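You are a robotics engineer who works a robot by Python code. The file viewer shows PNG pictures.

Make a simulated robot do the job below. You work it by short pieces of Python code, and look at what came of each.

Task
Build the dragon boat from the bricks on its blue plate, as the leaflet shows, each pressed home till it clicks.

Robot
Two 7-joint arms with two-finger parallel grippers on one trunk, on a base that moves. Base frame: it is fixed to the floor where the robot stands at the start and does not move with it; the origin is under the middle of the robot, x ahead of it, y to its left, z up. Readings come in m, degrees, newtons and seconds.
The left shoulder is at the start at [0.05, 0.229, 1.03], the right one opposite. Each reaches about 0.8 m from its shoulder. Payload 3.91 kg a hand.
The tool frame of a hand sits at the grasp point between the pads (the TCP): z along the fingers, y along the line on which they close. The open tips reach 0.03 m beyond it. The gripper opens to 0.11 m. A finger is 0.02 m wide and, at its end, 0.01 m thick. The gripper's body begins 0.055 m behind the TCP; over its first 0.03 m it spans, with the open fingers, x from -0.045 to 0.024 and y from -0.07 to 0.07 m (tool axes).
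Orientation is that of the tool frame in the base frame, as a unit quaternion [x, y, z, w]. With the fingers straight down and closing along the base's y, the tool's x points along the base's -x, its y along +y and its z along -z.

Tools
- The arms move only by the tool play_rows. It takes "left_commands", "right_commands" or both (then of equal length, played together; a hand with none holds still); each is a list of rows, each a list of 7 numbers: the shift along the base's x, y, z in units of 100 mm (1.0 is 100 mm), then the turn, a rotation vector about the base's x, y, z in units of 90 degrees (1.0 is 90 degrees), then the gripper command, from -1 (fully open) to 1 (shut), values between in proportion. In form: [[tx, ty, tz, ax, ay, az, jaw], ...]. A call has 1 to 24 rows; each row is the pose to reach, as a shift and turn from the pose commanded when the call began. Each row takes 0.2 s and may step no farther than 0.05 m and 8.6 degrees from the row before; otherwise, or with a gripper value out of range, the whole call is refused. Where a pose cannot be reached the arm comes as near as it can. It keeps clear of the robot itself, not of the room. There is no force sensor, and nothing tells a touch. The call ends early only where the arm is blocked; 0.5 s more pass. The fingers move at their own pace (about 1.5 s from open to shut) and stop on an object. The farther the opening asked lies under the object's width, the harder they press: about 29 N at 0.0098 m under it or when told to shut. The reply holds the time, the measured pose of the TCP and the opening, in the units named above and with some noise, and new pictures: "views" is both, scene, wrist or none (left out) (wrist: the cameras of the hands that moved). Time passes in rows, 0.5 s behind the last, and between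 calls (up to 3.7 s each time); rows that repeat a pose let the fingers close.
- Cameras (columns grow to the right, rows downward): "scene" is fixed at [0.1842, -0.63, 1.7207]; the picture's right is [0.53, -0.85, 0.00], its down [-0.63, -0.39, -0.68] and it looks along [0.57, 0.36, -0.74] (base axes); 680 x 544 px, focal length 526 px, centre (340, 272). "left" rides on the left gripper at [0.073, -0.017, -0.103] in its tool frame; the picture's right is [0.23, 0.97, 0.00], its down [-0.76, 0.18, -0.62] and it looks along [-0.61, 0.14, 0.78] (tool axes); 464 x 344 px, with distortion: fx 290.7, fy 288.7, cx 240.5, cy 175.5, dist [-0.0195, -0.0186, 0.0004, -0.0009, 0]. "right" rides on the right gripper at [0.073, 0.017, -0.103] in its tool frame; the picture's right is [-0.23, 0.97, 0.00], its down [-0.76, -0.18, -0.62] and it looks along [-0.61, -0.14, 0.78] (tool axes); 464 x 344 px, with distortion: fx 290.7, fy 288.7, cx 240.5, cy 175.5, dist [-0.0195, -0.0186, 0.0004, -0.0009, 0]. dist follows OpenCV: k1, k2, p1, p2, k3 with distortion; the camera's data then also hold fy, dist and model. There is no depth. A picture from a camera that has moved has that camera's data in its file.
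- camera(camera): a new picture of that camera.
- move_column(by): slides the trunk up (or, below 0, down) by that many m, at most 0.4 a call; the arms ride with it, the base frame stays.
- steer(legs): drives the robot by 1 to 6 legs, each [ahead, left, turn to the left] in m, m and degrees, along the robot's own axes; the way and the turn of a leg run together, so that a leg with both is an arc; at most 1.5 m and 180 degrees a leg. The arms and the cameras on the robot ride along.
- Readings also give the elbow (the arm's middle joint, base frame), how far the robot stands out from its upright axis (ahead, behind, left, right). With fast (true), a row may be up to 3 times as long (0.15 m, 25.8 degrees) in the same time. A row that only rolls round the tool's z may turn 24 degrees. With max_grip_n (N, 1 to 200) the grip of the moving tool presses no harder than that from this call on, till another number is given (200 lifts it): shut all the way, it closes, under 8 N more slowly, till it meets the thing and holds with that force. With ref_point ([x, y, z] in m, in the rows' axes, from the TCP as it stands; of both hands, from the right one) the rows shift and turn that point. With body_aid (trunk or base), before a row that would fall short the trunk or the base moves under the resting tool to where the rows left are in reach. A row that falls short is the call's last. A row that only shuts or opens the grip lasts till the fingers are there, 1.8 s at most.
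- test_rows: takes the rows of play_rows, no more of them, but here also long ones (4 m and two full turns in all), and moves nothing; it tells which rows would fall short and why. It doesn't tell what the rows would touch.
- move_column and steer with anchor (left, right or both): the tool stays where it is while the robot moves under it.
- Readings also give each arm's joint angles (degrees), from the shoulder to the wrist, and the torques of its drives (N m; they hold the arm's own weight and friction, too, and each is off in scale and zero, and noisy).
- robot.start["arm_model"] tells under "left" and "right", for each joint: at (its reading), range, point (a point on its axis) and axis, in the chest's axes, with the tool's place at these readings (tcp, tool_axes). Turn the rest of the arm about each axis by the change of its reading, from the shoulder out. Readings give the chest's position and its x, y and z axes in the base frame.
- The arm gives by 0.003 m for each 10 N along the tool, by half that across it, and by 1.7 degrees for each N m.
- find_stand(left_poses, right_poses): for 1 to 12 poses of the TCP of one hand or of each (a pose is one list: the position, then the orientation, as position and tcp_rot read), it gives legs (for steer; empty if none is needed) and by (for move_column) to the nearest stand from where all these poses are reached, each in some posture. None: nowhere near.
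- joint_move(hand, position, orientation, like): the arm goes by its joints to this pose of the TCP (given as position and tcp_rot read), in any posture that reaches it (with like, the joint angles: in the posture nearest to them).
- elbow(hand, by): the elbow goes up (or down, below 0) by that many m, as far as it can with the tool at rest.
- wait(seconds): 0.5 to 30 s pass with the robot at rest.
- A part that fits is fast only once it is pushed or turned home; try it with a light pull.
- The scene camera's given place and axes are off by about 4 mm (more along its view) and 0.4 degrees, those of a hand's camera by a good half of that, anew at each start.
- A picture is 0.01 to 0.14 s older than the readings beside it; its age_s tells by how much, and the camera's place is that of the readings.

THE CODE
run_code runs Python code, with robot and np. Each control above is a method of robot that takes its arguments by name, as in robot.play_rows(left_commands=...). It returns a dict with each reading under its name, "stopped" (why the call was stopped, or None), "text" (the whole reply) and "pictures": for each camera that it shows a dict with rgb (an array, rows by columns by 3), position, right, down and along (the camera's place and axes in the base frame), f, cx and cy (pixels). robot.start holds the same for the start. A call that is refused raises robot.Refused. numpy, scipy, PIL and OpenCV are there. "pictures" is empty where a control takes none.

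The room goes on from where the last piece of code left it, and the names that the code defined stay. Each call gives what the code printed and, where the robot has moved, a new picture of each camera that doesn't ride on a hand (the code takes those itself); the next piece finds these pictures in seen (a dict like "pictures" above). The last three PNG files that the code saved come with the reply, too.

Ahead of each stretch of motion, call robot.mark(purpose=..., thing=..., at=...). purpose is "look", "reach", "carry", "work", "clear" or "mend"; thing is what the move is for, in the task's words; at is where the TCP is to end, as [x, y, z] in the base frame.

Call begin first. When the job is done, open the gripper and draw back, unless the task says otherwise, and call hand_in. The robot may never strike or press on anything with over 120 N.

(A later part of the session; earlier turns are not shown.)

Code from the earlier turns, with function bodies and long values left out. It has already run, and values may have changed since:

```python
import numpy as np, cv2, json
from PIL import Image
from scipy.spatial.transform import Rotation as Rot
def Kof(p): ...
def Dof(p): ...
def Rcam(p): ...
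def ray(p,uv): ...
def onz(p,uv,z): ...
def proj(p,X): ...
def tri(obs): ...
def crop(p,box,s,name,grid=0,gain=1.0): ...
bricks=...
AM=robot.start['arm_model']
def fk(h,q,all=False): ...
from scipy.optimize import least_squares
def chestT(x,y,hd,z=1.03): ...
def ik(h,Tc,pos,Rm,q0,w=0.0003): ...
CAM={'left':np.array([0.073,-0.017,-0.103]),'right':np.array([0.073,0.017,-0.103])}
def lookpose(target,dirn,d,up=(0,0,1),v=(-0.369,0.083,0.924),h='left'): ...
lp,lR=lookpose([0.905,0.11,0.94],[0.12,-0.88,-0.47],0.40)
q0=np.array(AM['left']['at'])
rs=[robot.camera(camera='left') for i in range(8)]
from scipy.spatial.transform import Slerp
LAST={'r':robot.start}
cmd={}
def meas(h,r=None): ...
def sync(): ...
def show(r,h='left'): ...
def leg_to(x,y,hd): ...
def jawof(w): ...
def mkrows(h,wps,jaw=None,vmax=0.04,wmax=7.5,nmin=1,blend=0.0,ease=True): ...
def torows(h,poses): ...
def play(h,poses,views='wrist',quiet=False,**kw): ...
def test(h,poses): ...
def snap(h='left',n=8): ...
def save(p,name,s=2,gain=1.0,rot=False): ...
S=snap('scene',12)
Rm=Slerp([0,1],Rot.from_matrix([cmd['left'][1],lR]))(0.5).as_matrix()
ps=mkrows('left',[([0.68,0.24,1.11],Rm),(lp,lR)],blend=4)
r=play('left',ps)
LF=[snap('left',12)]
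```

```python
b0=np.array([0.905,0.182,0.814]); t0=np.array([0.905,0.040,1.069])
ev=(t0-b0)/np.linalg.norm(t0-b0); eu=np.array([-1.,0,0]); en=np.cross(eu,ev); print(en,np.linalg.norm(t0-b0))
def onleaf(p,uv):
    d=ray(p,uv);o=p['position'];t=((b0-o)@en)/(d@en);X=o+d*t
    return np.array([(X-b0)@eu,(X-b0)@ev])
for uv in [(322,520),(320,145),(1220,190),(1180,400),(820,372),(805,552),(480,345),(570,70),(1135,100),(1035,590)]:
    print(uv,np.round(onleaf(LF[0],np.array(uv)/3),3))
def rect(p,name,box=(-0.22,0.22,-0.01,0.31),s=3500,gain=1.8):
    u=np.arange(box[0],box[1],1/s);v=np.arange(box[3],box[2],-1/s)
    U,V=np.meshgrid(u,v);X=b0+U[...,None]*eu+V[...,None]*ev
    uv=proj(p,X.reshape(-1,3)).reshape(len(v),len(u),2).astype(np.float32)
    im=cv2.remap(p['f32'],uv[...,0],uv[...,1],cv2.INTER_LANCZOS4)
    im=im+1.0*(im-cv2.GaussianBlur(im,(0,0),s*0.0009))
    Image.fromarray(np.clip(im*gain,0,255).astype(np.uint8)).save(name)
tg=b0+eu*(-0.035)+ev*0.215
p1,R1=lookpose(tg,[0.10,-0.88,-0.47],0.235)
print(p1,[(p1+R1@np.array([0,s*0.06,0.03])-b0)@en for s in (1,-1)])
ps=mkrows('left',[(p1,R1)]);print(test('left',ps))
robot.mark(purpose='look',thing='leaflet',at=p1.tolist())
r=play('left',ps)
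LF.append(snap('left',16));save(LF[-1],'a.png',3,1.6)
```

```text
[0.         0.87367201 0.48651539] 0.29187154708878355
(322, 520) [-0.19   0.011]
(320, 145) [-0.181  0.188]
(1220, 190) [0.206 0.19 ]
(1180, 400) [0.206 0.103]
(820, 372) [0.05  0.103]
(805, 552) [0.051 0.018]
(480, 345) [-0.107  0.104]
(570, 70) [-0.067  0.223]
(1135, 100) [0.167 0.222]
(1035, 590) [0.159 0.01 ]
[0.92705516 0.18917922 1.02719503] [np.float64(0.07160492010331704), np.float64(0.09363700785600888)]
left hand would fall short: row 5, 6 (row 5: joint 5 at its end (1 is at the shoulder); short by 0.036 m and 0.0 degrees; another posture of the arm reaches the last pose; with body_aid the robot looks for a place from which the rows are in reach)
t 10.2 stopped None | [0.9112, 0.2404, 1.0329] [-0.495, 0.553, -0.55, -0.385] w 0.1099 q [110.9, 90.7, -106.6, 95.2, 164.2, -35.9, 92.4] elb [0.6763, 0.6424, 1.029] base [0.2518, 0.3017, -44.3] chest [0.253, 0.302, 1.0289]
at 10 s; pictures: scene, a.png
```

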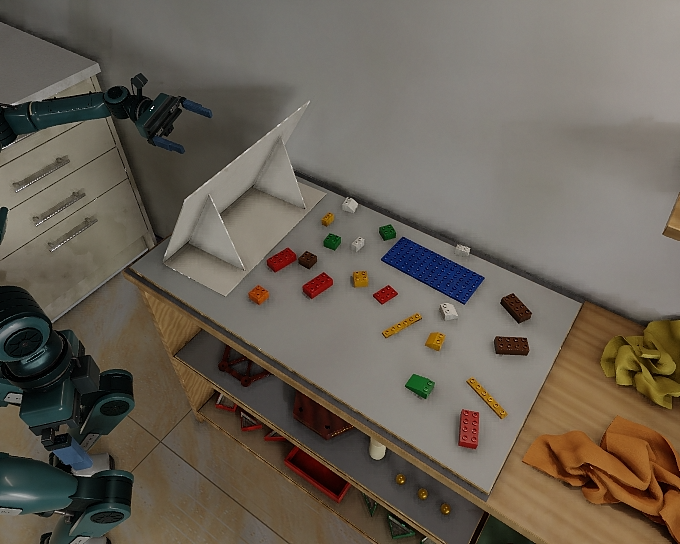

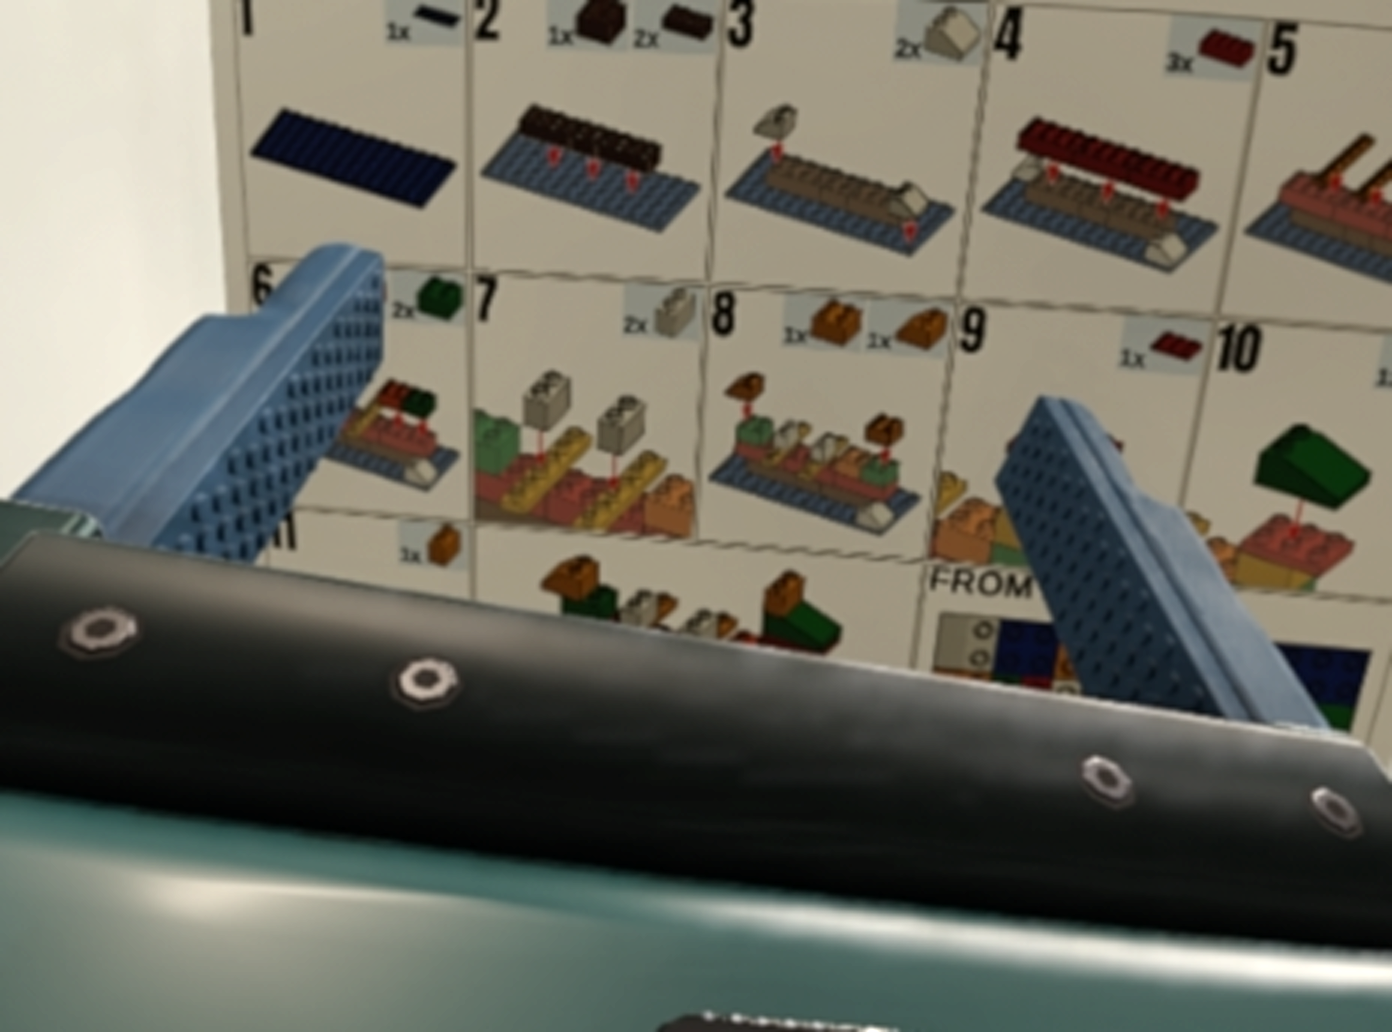

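```python
print(r['text'])
sync()
LF[-1]=snap('left',40)
def zoom(p,box,s,name,gain=1.8,sharp=1.2,gamma=0.8):
    x0,y0,x1,y1=box
    im=cv2.resize(p['f32'],None,fx=s,fy=s,interpolation=cv2.INTER_LANCZOS4)[y0*s:y1*s,x0*s:x1*s]
    im=im+sharp*(im-cv2.GaussianBlur(im,(0,0),s*1.0))
    im=255*np.clip(im*gain/255,0,1)**gamma
    Image.fromarray(im.astype(np.uint8)).save(name)
zoom(LF[-1],(155,0,330,95),8,'a.png')
zoom(LF[-1],(315,0,464,105),9,'b.png')
zoom(LF[-1],(100,90,330,185),6,'c.png')
```

```text
time_s: 10.2
left_position: [0.9112, 0.2404, 1.0329]
left_tcp_rot: [-0.495, 0.553, -0.55, -0.385]
left_grip_width: 0.1099
left_joint angles: [110.9, 90.7, -106.6, 95.2, 164.2, -35.9, 92.4]
left_joint torques: [5.05, -3.07, 10.36, 0.18, 0.53, 0.3, 0.14]
left_elbow: [0.6763, 0.6424, 1.029]
left hand out of reach, approached as far as the arm can: row 5 (row 5: joint 5 at its end (1 is at the shoulder); short by 0.034 m and 0.0 degrees)
right_position: [0.2776, -0.1785, 1.1009]
right_tcp_rot: [0.377, 0.926, 0.0, 0.0]
right_grip_width: 0.11
right_joint angles: [-7.6, 129.0, 33.0, 102.7, -46.7, 99.4, -149.3]
right_joint torques: [7.8, 6.83, 4.17, -3.02, 0.07, -0.05, -0.09]
right_elbow: [-0.0062, -0.0946, 1.2271]
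left joints allow a turn about the tool's z of: [260.0, -80.0]
trunk travel left (down, up): [-0.25, 0.253]
robot x, y, heading: [0.2518, 0.3017, -44.3]
stands out: [0.578, 0.295, 0.595, 0.537]
chest position: [0.253, 0.302, 1.0289]
chest axes: [[0.7153, -0.6988, 0.0], [0.6988, 0.7153, 0.0], [0.0, 0.0, 1.0]]
at 10 s; pictures: a.png, b.png, c.png
```

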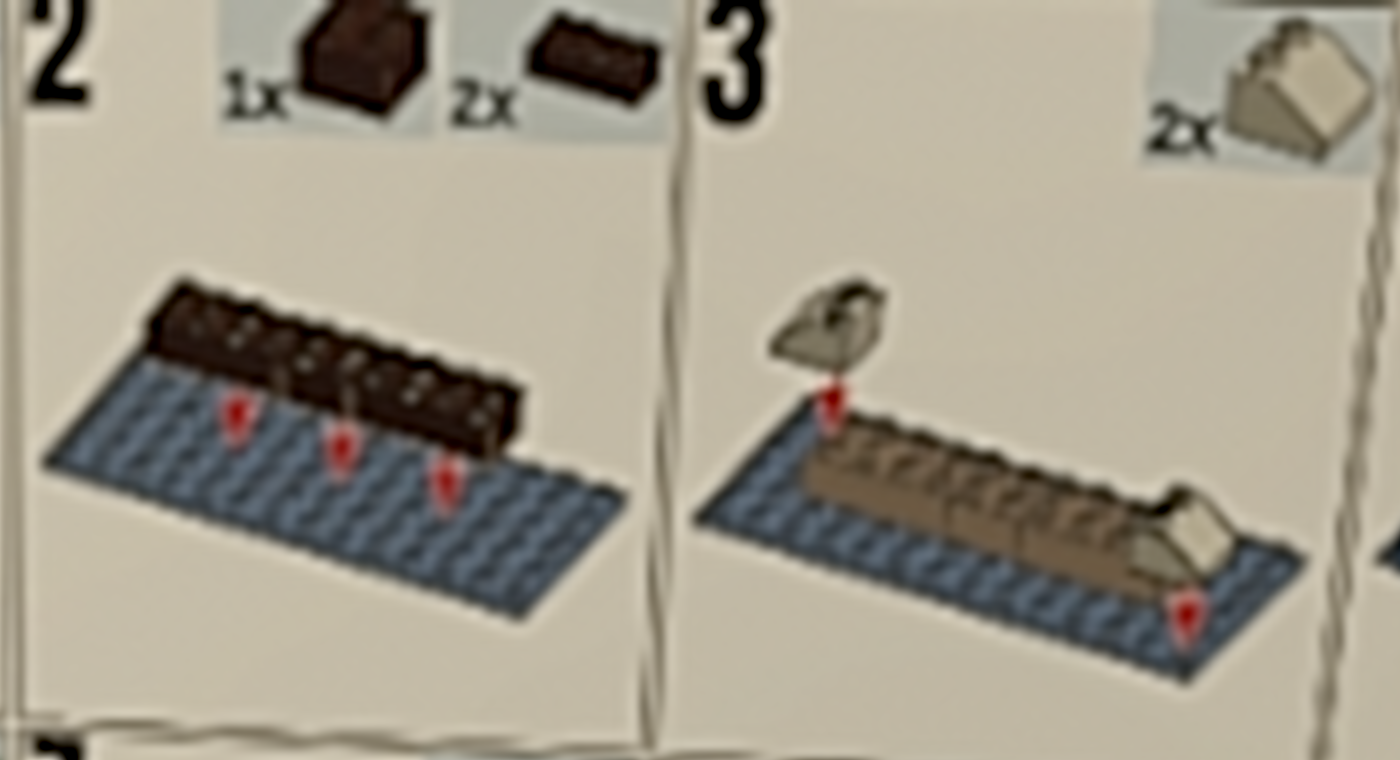

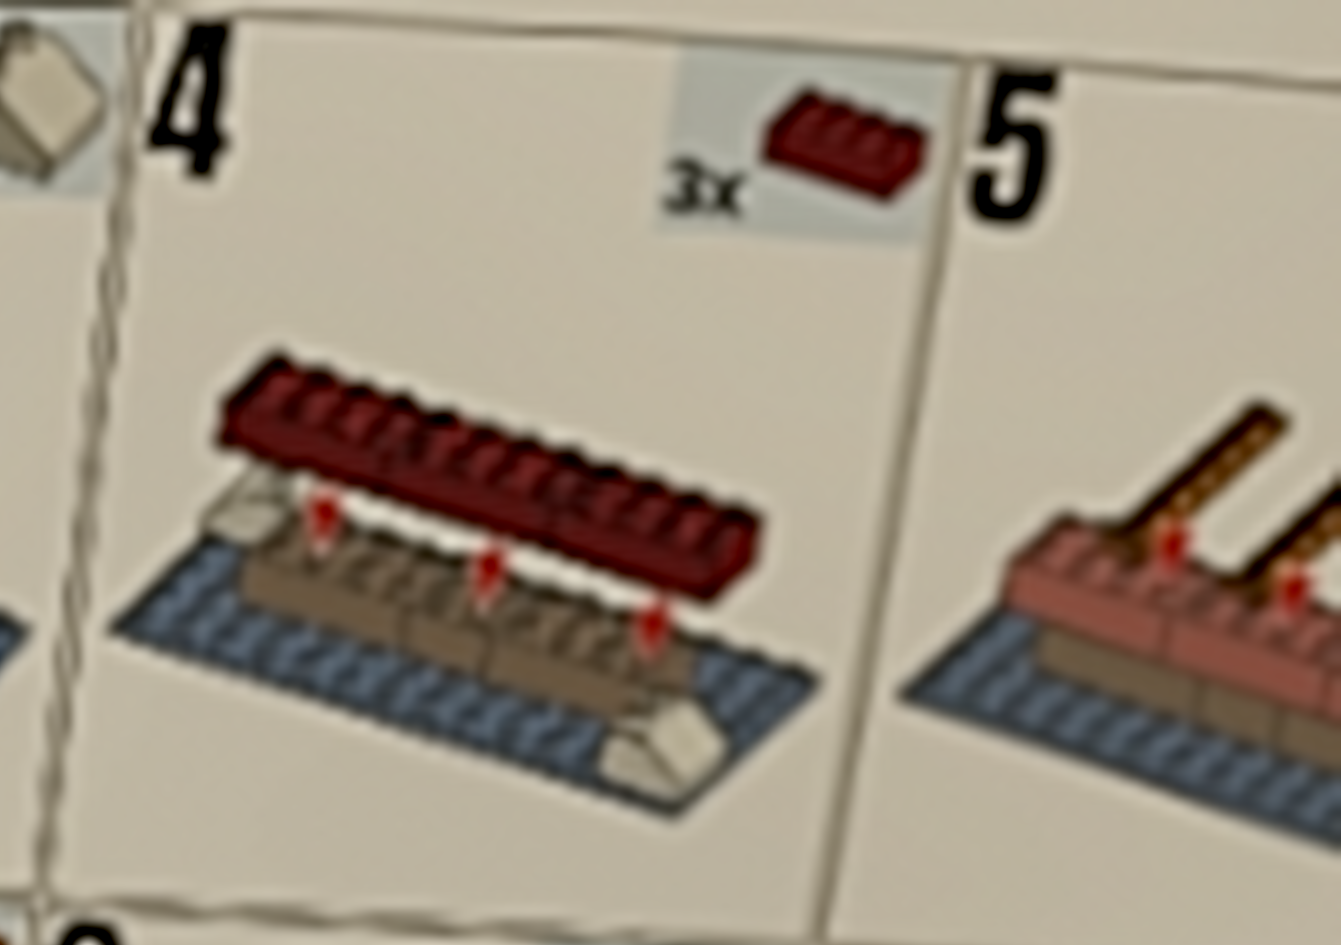

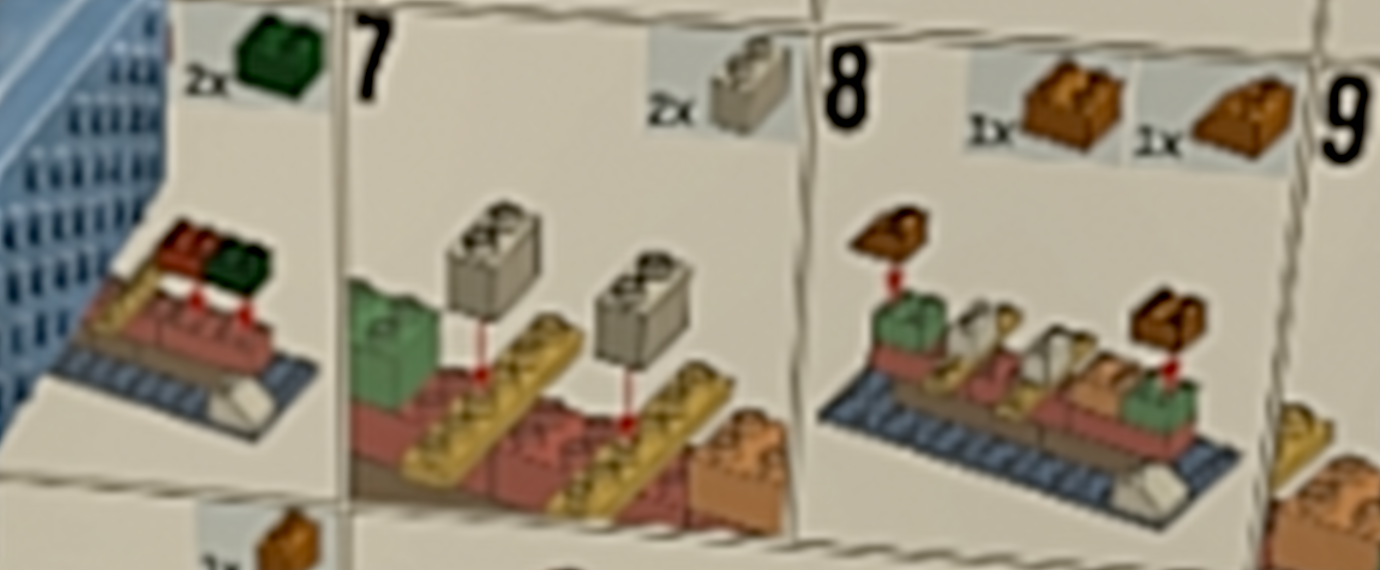

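```python
for dirn in [[0.1,-0.8,-0.58],[0.0,-0.8,-0.58],[0.2,-0.8,-0.58],[0.1,-0.7,-0.7]]:
    tg=b0+eu*(0.105)+ev*0.078
    p1,R1=lookpose(tg,dirn,0.26)
    print(dirn,np.round(p1,3),[round((p1+R1@np.array([0,s*0.06,0.03])-b0)@en,3) for s in (1,-1)],[round((p1+R1@np.array([-0.045,s*0.07,-0.055]))[2],3) for s in (1,-1)])
    print(test('left',mkrows('left',[(p1,R1)])))
```

```text
[0.1, -0.8, -0.58] [0.784 0.271 0.937] [np.float64(0.099), np.float64(0.119)] [np.float64(0.892), np.float64(0.923)]
every row is in reach
[0.0, -0.8, -0.58] [0.8   0.272 0.938] [np.float64(0.107), np.float64(0.113)] [np.float64(0.892), np.float64(0.924)]
every row is in reach
[0.2, -0.8, -0.58] [0.768 0.269 0.936] [np.float64(0.091), np.float64(0.123)] [np.float64(0.89), np.float64(0.921)]
every row is in reach
[0.1, -0.7, -0.7] [0.783 0.261 0.956] [np.float64(0.1), np.float64(0.117)] [np.float64(0.922), np.float64(0.952)]
every row is in reach
at 10 s; pictures: scene
```

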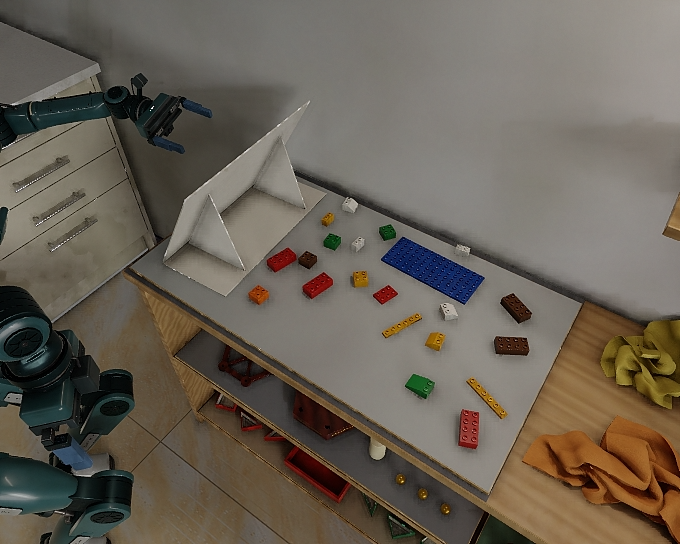

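```python
def play(h,poses,views='wrist',quiet=False,check=True,**kw):
    if check:
        t=test(h,poses)
        if 'every row is in reach' not in t: raise RuntimeError('NOT PLAYED: '+t)
    for i in range(0,len(poses),24):
        ch=poses[i:i+24]
        a={h+'_commands':torows(h,ch)}
        if views and i+24>=len(poses): a['views']=views
        r=robot.play_rows(**a,**kw); LAST['r']=r
        cmd[h]=[ch[-1][0].copy(),ch[-1][1].copy(),ch[-1][2]]
        if r['stopped'] or 'out of reach' in r['text']:
            print('STOPPED',r['text']); p,Rm=meas(h); cmd[h][0]=p;cmd[h][1]=Rm; raise RuntimeError('stopped')
    if not quiet:
        show(r,h); p,Rm=meas(h); print('   meas-cmd mm',np.round((p-cmd[h][0])*1e3,1),'deg',np.round(np.degrees(Rot.from_matrix(Rm@cmd[h][1].T).as_rotvec()),2))
    return r
tg=b0+eu*(0.112)+ev*0.082
p1,R1=lookpose(tg,[0.1,-0.8,-0.58],0.255)
robot.mark(purpose='look',thing='leaflet',at=p1.tolist())
r=play('left',mkrows('left',[(p1,R1)]))
LF.append(snap('left',40));zoom(LF[-1],(0,0,464,230),3,'a.png');zoom(LF[-1],(130,70,360,190),6,'b.png',gain=2.2)
```

```text
t 11.7 stopped None | [0.7763, 0.2651, 0.9355] [-0.522, 0.586, -0.507, -0.357] w 0.1099 q [99.6, 109.9, -107.6, 126.3, 149.2, -23.0, 96.4] elb [0.594, 0.7015, 1.0072] base [0.2518, 0.3017, -44.3] chest [0.253, 0.3021, 1.0289]
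   meas-cmd mm [-1.  -0.3 -2.2] deg [-0.1   0.02 -0.34]
at 12 s; pictures: scene, a.png, b.png
```

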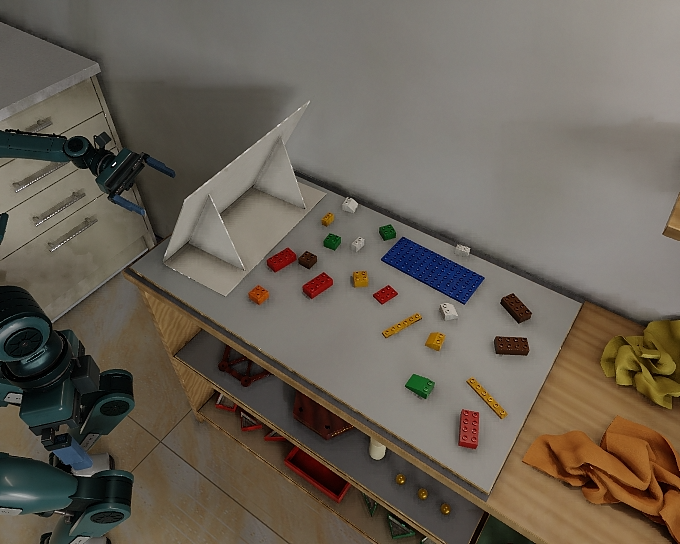

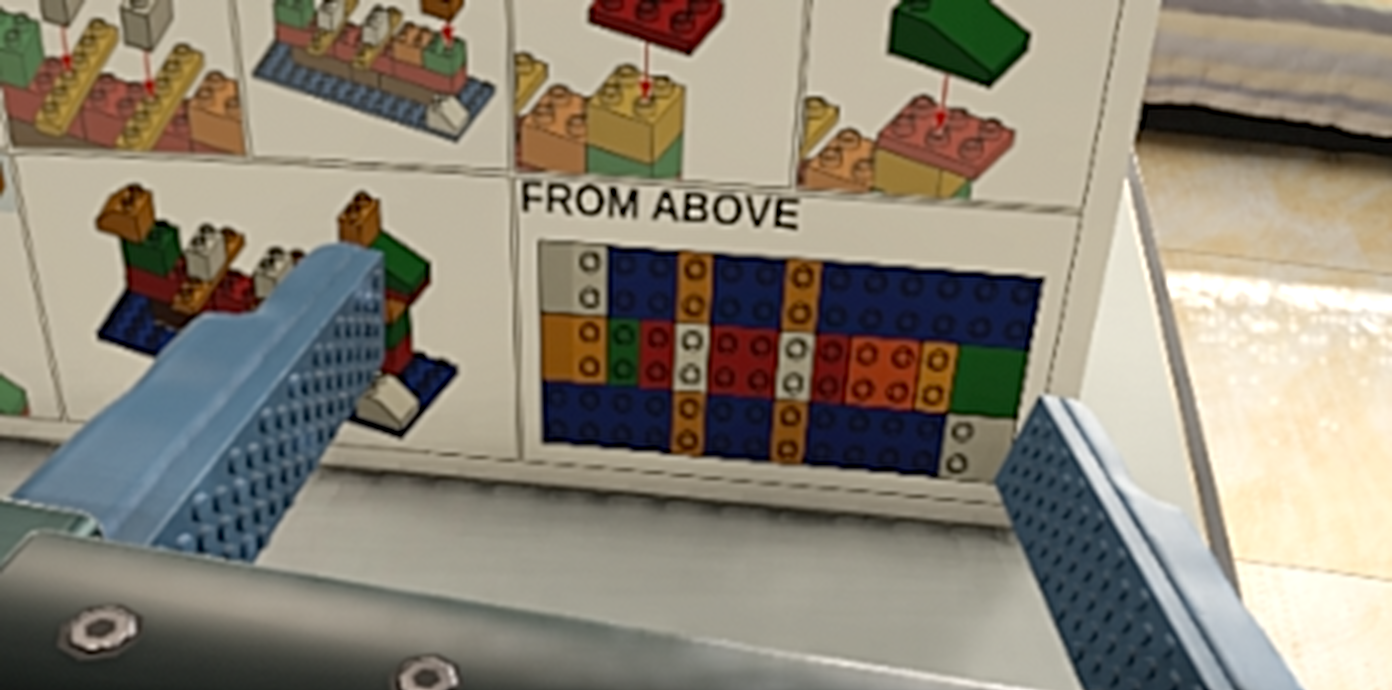

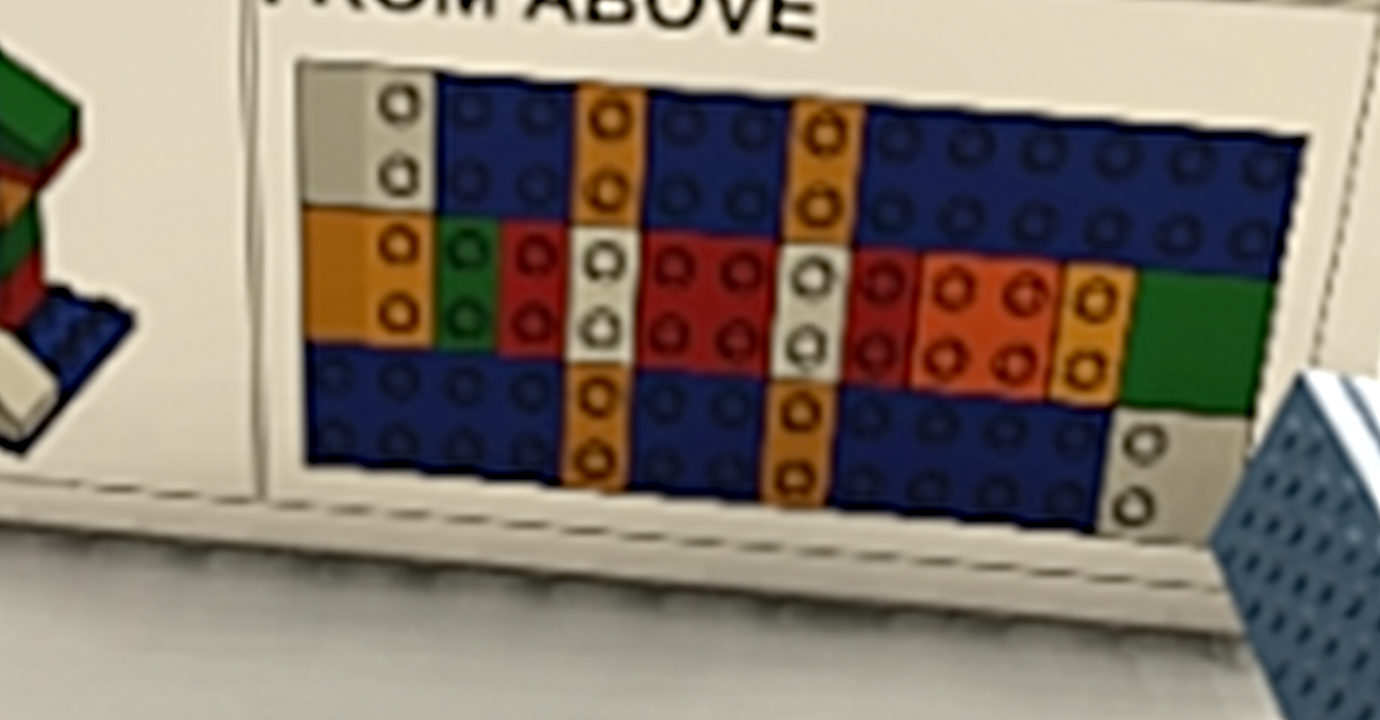

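```python
S1=snap('scene',16)
zoom(S1,(0,340,200,544),6,'a.png',gain=1.6,sharp=0.3)
zoom(LF[2],(0,0,370,150),4,'b.png',gain=1.8)
zoom(LF[0],(95,0,420,190),4,'c.png',gain=2.4)
```

```text
at 12 s; pictures: a.png, b.png, c.png
```

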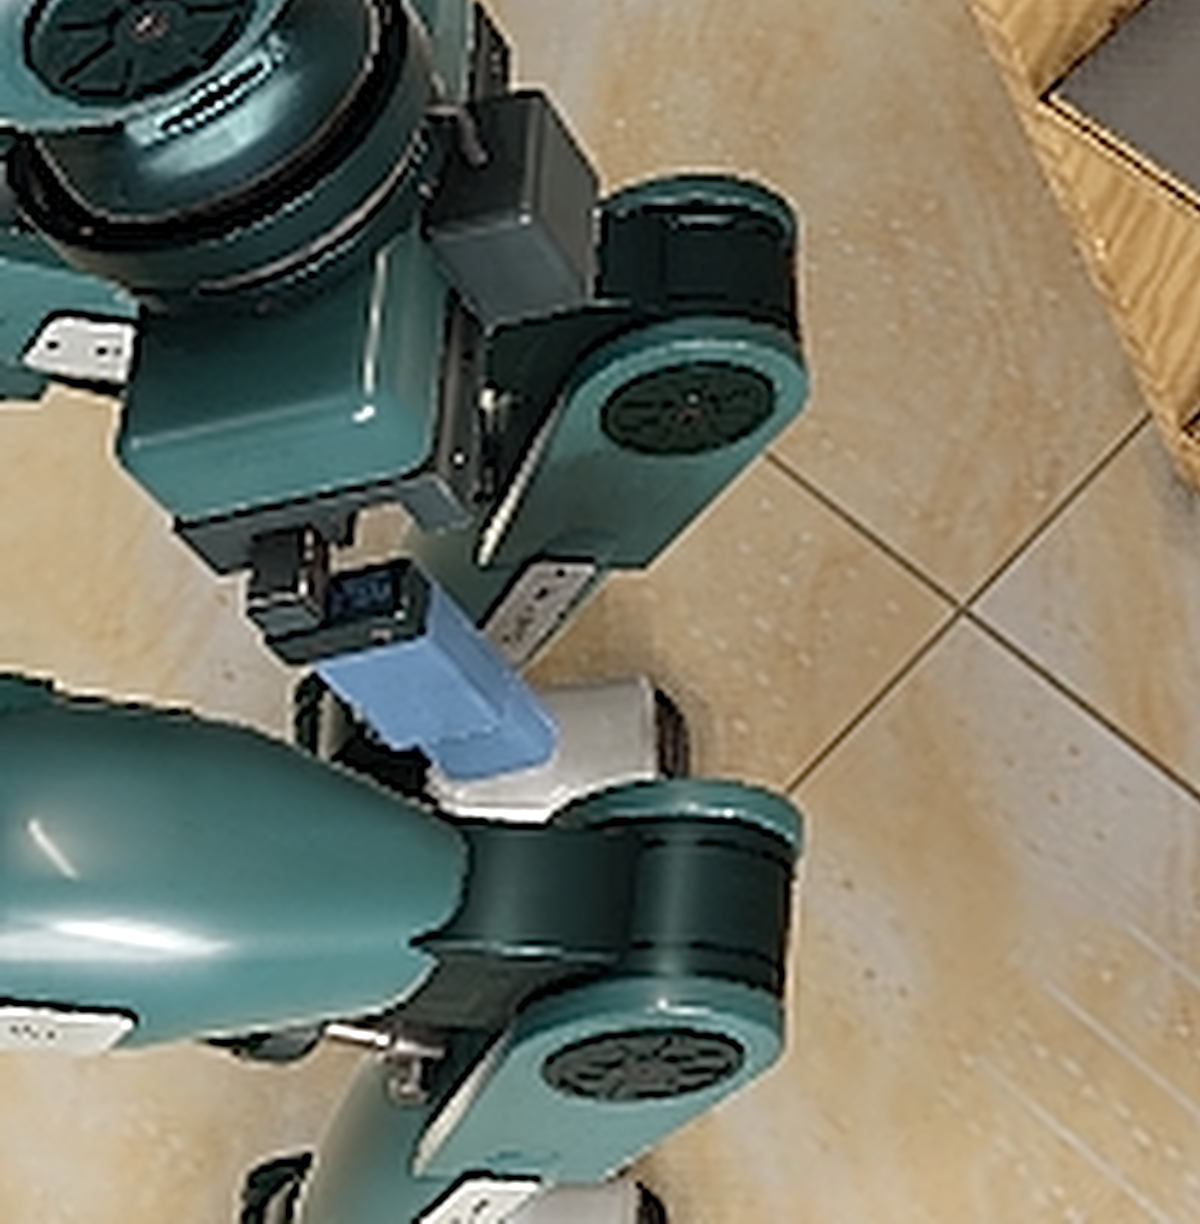

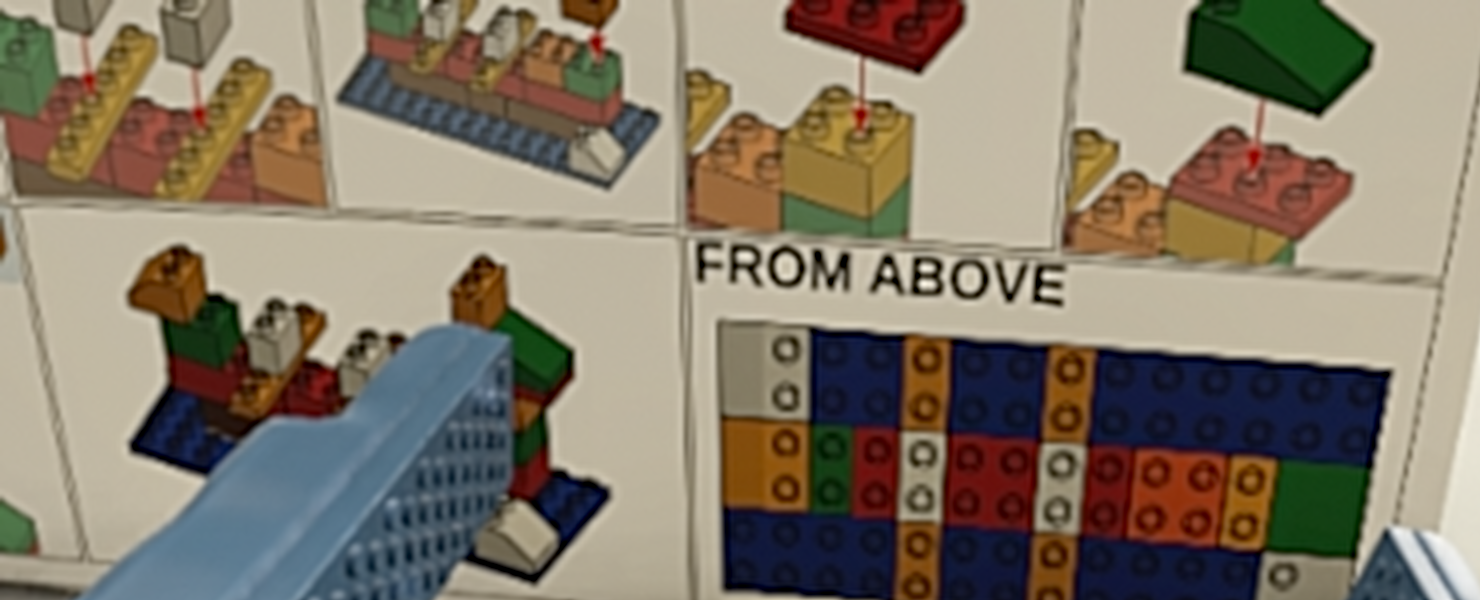

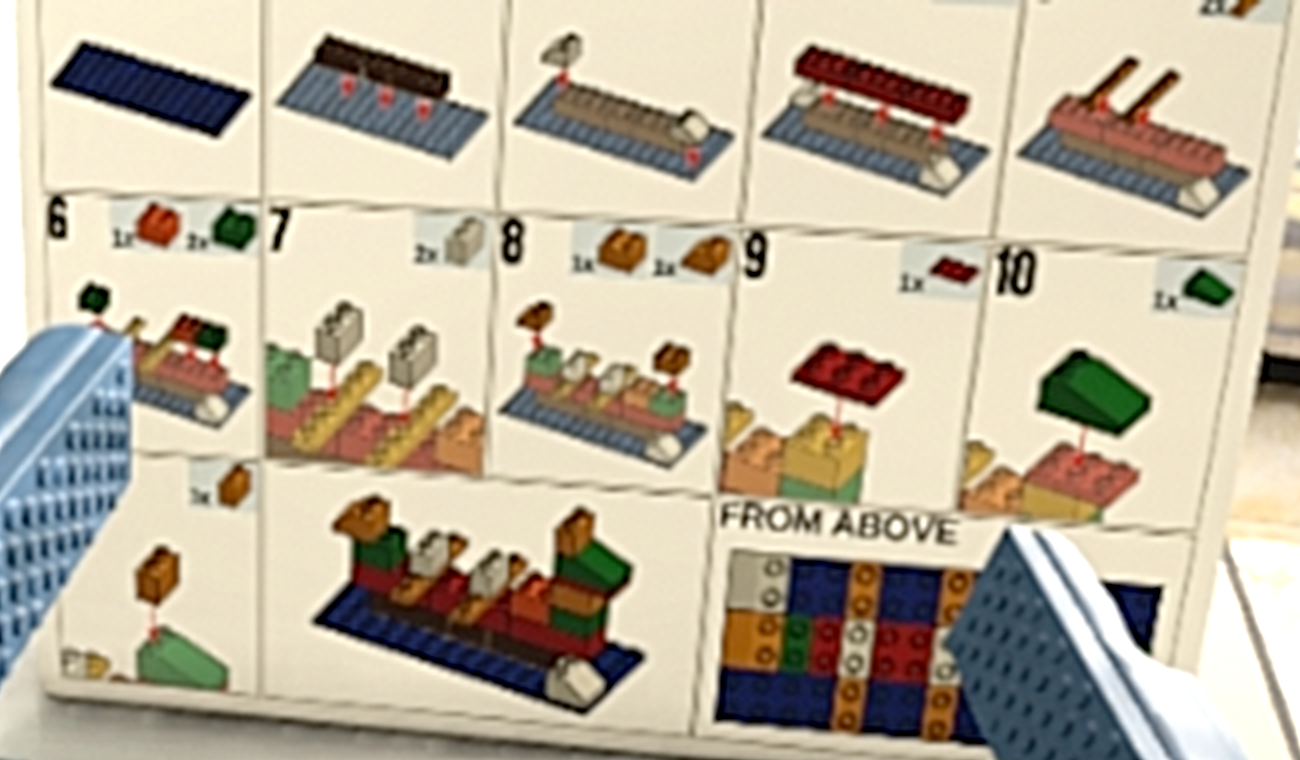

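```python
import shutil,importlib,os,time
print(shutil.which('gcc'), shutil.which('cc'), [m for m in ['numba','torch','jax','skimage','matplotlib'] if importlib.util.find_spec(m)], os.cpu_count(), cv2.__version__)
Tb=chestT(0.2518,0.3017,-44.3,0);Ti=np.linalg.inv(Tb)
pts=np.array([[795,215],[805,380],[800,810],[783,1020],[690,760],[645,680],[660,1215],[300,700]])/6+[0,340]
for z in [0.03,0.3,0.4,0.5]:
    X=onz(S1,pts,z);print(z,np.round((np.c_[X,np.ones(len(X))]@Ti.T)[:,:2],3).tolist())
zoom(S1,(280,140,680,400),3,'a.png',gain=1.5,sharp=0.3)
print(onz(S1,np.array([[1165,605],[1205,622],[1360,690],[1000,528],[800,440]])/2,0.812))
```

```text
None None [] 2 4.12.0
0.03 [[0.103, 0.467], [0.111, 0.35], [0.113, 0.087], [0.107, -0.023], [0.055, 0.129], [0.029, 0.182], [0.05, -0.104], [-0.155, 0.215]]
0.3 [[0.183, 0.278], [0.19, 0.18], [0.191, -0.041], [0.186, -0.133], [0.142, -0.005], [0.12, 0.039], [0.138, -0.201], [-0.034, 0.067]]
0.4 [[0.212, 0.209], [0.219, 0.117], [0.22, -0.088], [0.215, -0.174], [0.175, -0.055], [0.154, -0.014], [0.171, -0.237], [0.011, 0.012]]
0.5 [[0.242, 0.139], [0.248, 0.054], [0.249, -0.136], [0.245, -0.215], [0.207, -0.105], [0.188, -0.067], [0.204, -0.274], [0.056, -0.043]]
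[[ 1.09752207 -0.69663565  0.812     ]
 [ 1.09639395 -0.74023054  0.812     ]
 [ 1.08942954 -0.89874942  0.812     ]
 [ 1.11321902 -0.49909994  0.812     ]
 [ 1.12620702 -0.22518882  0.812     ]]
at 12 s; pictures: a.png
```

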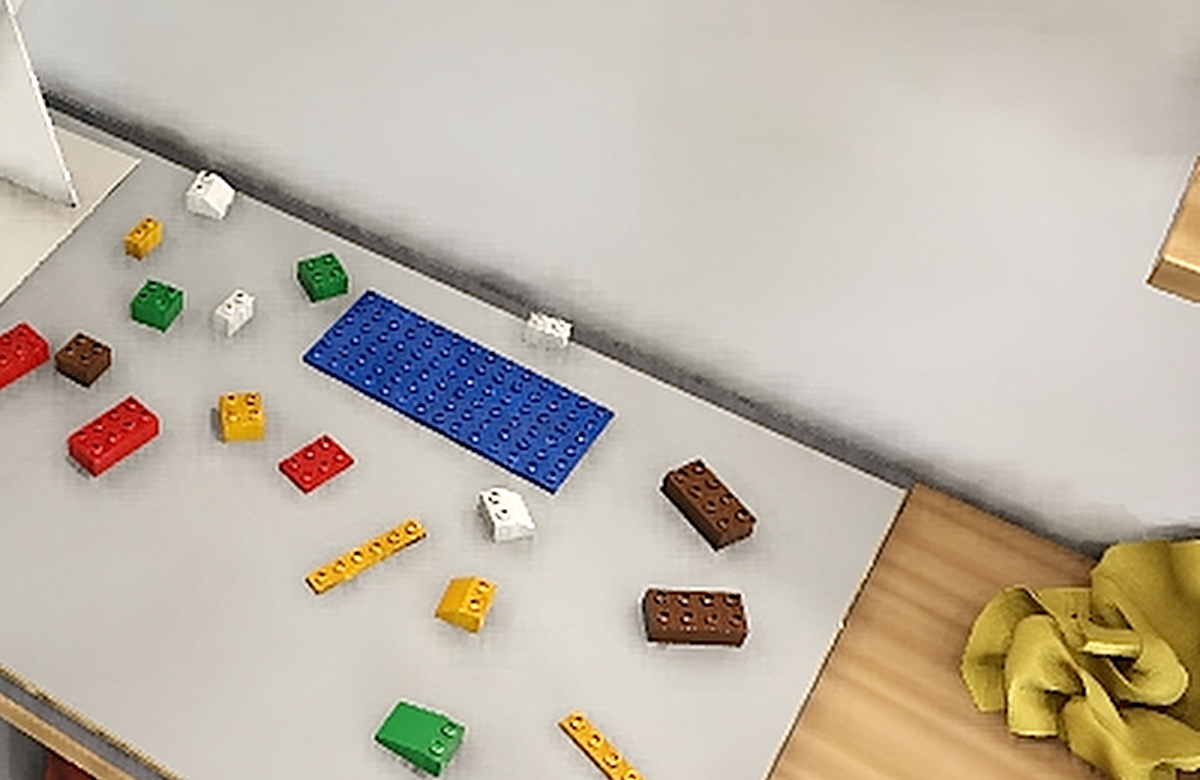

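```python
G=dict(P=0.016,H=0.0192,HP=0.0064,RS=0.0048,HS=0.0034,GAP=0.0002,LIP=0.0034,HB=0.0064)
TYPES={'24':(4,2,'H',0),'22':(2,2,'H',0),'12':(1,2,'H',0),'16':(1,6,'HP',0),'23':(3,2,'HP',0),'s2':(2,2,'H',1),'s3':(3,2,'H',1),'base':(14,6,'HB',0)}
def geom(t,g=None):
    g=g or G
    nx,ny,hk,sl=TYPES[t];P=g['P'];h=g[hk];a=nx*P/2-g['GAP'];b=ny*P/2-g['GAP']
    prof=[(-a,0),(a,0),(a,h),(-a,h)] if not sl else [(-a,0),(a,0),(a,g['LIP']),(-nx*P/2+P,h),(-a,h)]
    F=[];n=len(prof)
    for i in range(n):
        (x0,z0),(x1,z1)=prof[i],prof[(i+1)%n]
        nn=np.array([z1-z0,0,-(x1-x0)]);nn/=np.linalg.norm(nn)
        F.append((np.array([[x0,-b,z0],[x1,-b,z1],[x1,b,z1],[x0,b,z0]]),nn))
    for s in (-1,1): F.append((np.array([[x,s*b,z] for x,z in prof]),np.array([0,s,0.])))
    st=np.array([[(i-(nx-1)/2)*P,(j-(ny-1)/2)*P,h] for i in (range(1) if sl else range(nx)) for j in range(ny)])
    return F,st
def T4(x,y,z,yaw,rx=0,ry=0):
    T=np.eye(4);T[:3,:3]=Rot.from_euler('ZYX',[yaw,ry,rx],degrees=True).as_matrix();T[:3,3]=[x,y,z];return T
def camT(p):
    T=np.eye(4);T[:3,:3]=Rcam(p);T[:3,3]=p['position'];return T
def pc(p,Xc):
    z=np.maximum(Xc[...,2],1e-3);x=Xc[...,0]/z;y=Xc[...,1]/z
    k1,k2,p1_,p2_,k3=Dof(p);r2=np.minimum(x*x+y*y,2.0);f=1+k1*r2+k2*r2*r2
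    xd=x*f+2*p1_*x*y+p2_*(r2+2*x*x);yd=y*f+p1_*(r2+2*y*y)+2*p2_*x*y
    return np.stack([p['f']*xd+p['cx']+PXO,p.get('fy',p['f'])*yd+p['cy']+PXO],-1)
PXO=-0.5
def ap(T,X): return X@T[:3,:3].T+T[:3,3]
def dens(V,n=4):
    W=np.roll(V,-1,0);return np.concatenate([V[:,None]+(W-V)[:,None]*(np.arange(n)/n)[None,:,None]],0).reshape(-1,3)
NSEG=8;NLAB=8+NSEG+1
_a=np.linspace(0,2*np.pi,25)
def polys(p,t,Tc,g=None,studs=True):
    """Tc: part->camera. list of (uv polygon, local label)"""
    g=g or G
    F,st=geom(t,g);o=np.linalg.inv(Tc)[:3,3];out=[]
    for k,(V,n) in enumerate(F):
        if (o-V[0])@n>0: out.append((pc(p,ap(Tc,dens(V,6 if t=='base' else 2))),k))
    if studs:
        st=st[np.argsort(-np.linalg.norm(st-o,axis=1))]
        d=o-st;a0=np.arctan2(d[:,1],d[:,0])
        aa=a0[:,None]+np.linspace(-np.pi/2,np.pi/2,2*NSEG+1)[None]
        ring=st[:,None]+g['RS']*np.stack([np.cos(aa),np.sin(aa),0*aa],-1)
        lo=pc(p,ap(Tc,ring));hi=pc(p,ap(Tc,ring+[0,0,g['HS']]))
        top=pc(p,ap(Tc,st[:,None]+np.stack([g['RS']*np.cos(_a),g['RS']*np.sin(_a),g['HS']+0*_a],-1)[None]))
        for i in range(len(st)):
            for s in range(NSEG):
                out.append((np.vstack([lo[i,2*s:2*s+3],hi[i,2*s:2*s+3][::-1]]),8+s))
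            out.append((top[i],8+NSEG))
    return out
def labelmap(p,items,box,ss,g=None):
    x0,y0,x1,y1=box;M=np.zeros(((y1-y0)*ss,(x1-x0)*ss),np.int32)
    for n,(t,Tc) in enumerate(items):
        for uv,k in polys(p,t,Tc,g):
            q=np.round(((uv-[x0,y0]+0.5)*ss-0.5)*16).astype(np.int32)
            cv2.fillPoly(M,[q],int(1+n*NLAB+k),cv2.LINE_8,4)
    return M
def cover(M,ss,nl,sig):
    H,W=M.shape[0]//ss,M.shape[1]//ss
    idx=((np.arange(H*ss)//ss)[:,None]*W+(np.arange(W*ss)//ss)[None,:])
    C=np.bincount((M.astype(np.int64)*(H*W)+idx).ravel(),minlength=nl*H*W).reshape(nl,H,W).astype(np.float32)/ss**2
    use=np.where(C.sum((1,2))>0.3)[0]
    return use,np.stack([cv2.GaussianBlur(C[k],(0,0),sig) for k in use],-1)
def boxof(p,t,Tc,m=4):
    uv=np.vstack([u for u,k in polys(p,t,Tc)]);h,w=p['rgb'].shape[:2]
    return (int(max(uv[:,0].min()-m,0)),int(max(uv[:,1].min()-m,0)),int(min(uv[:,0].max()+m+1,w)),int(min(uv[:,1].max()+m+1,h)))
def resid(p,items,box,ss,sig,wt,g=None,ret=False):
    x0,y0,x1,y1=box;I=p['f32'][y0:y1,x0:x1].reshape(-1,3)
    use,C=cover(labelmap(p,items,box,ss,g),ss,1+len(items)*NLAB,sig)
    H,W=C.shape[:2];A=C.reshape(H*W,-1)
    yy,xx=np.mgrid[:H,:W];xx=xx.ravel()/W-.5;yy=yy.ravel()/H-.5
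    A=np.c_[A,A[:,0]*xx,A[:,0]*yy]
    w=wt.reshape(-1,1);Aw=A*w
    c=np.linalg.solve(Aw.T@Aw+1e-3*np.eye(A.shape[1]),Aw.T@(I*w))
    if ret: return (A@c).reshape(H,W,3)
    return ((A@c-I)*w).ravel()
def gn(f,x,steps,it=12,tol=0.03):
    x=np.array(x,float);steps=np.array(steps,float);r=f(x)
    for i in range(it):
        J=np.stack([(f(x+steps*e)-f(x-steps*e))/2 for e in np.eye(len(x))],1)
        d=-np.linalg.solve(J.T@J+1e-6*np.eye(len(x)),J.T@r)
        best=None
        for a in (2.0,1.0,0.4):
            r2=f(x+a*d*steps)
            if best is None or r2@r2<best[0]: best=(r2@r2,a,r2)
        if best[0]>=r@r: break
        x=x+best[1]*d*steps;r=best[2]
        if np.abs(best[1]*d).max()<tol: break
    return x,np.sqrt(np.mean(r**2))
def draw(p,items,name,box=None,s=3,gain=1.5,col=(0,255,255),rot=False):
    h,w=p['rgb'].shape[:2];x0,y0,x1,y1=box or (0,0,w,h)
    im=cv2.resize(p['f32'][y0:y1,x0:x1],None,fx=s,fy=s,interpolation=cv2.INTER_CUBIC)
    im=(255*np.clip(im*gain/255,0,1)**0.8).astype(np.uint8)
    if items:
        M=labelmap(p,items,(x0,y0,x1,y1),s);k=(M-1)%NLAB;M=np.where((M>0)&(k>=8)&(k<8+NSEG),M-k+8,M)
        e=np.zeros(M.shape,bool);e[:,:-1]|=M[:,1:]!=M[:,:-1];e[:-1]|=M[1:]!=M[:-1]
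        im[e]=(0.35*im[e]+0.65*np.array(col)).astype(np.uint8)
    if rot: im=im[::-1,::-1]
    if name: Image.fromarray(im).save(name)
    return im
TY={'wslopeA':'s2','y12':'12','g22a':'22','w12a':'12','g22b':'22','r24a':'24','br22':'22','r24b':'24','o22':'22','y22':'22','r23p':'23','y16a':'16','wslopeB':'s2','yslope':'s2','w12b':'12','br24a':'24','br24b':'24','gslope':'s3','y16b':'16','r24c':'24'}
Ci=np.linalg.inv(camT(S));ZT=0.812
B={};t0_=time.time()
for k,uv in bricks.items():
    t=TY[k];X=onz(S,uv,ZT+G[TYPES[t][2]]*(0.75 if TYPES[t][3] else 1))
    rad=int(6+5*max(TYPES[t][:2]));u,v=uv;box=(u-rad,v-rad,u+rad,v+rad+3);wt=np.ones((box[3]-box[1],box[2]-box[0]))
    f=lambda x:resid(S,[(t,Ci@T4(x[0],x[1],ZT,x[2]))],box,4,0.5,wt)
    ys=np.arange(0,360 if TYPES[t][3] else 90 if t=='22' else 180,10);e=[np.sum(f([X[0],X[1],y])**2) for y in ys]
    res=[gn(f,[X[0],X[1],ys[i]],[0.001,0.001,3]) for i in np.argsort(e)[:4]]
    x,e=min(res,key=lambda a:a[1]);B[k]=x;print(k,np.round(x,4),round(e,1))
box=(370,225,495,312);wt=np.ones((87,125))
PL,e=gn(lambda x:resid(S,[('base',Ci@T4(x[0],x[1],x[3],x[2]))],box,4,0.5,wt),[1.012,-0.367,-95.5,ZT],[0.001,0.001,0.5,0.001]);print(PL,e,time.time()-t0_)
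items=[('base',Ci@T4(PL[0],PL[1],PL[3],PL[2]))]+[(TY[k],Ci@T4(x[0],x[1],ZT,x[2])) for k,x in B.items()]
draw(S,items,'a.png',(240,185,545,460),5)
```

```text
wslopeA [ 1.099400e+00 -9.270000e-02  2.814647e+02] 23.9
y12 [ 1.01920e+00 -7.21000e-02  9.11059e+01] 12.4
g22a [ 0.9577 -0.126   3.4199] 12.5
w12a [ 0.9832 -0.1825 83.7968] 8.2
g22b [ 1.0578 -0.2248 51.9904] 23.1
r24a [ 8.419000e-01 -5.700000e-02  1.623742e+02] 19.8
br22 [ 0.8746 -0.1095 -2.0854] 16.6
r24b [  0.8205  -0.1742 164.3503] 19.8
o22 [ 7.27600e-01 -7.78000e-02  8.21121e+01] 9.4
y22 [ 0.8887 -0.2455 36.0553] 11.1
r23p [  0.8829  -0.3148 159.8868] 12.4
y16a [ 0.8264 -0.3865 64.7078] 22.2
wslopeB [  0.9103  -0.4526 251.1405] 26.7
yslope [ 0.8239 -0.4634 93.6184] 9.4
w12b [ 1.1014 -0.4091 10.6542] 29.5
br24a [ 0.9944 -0.577  58.4575] 13.0
br24b [  0.8937  -0.602  118.6393] 19.3
gslope [ 0.7132 -0.4822 84.1898] 10.6
y16b [  0.7596  -0.6025 155.1012] 19.9
r24c [ 0.6779 -0.5986 19.1602] 18.3
[  1.01317837  -0.36835067 -95.47706733   0.80899327] 25.500164505715507 17.168574571609497
at 12 s; pictures: a.png
```

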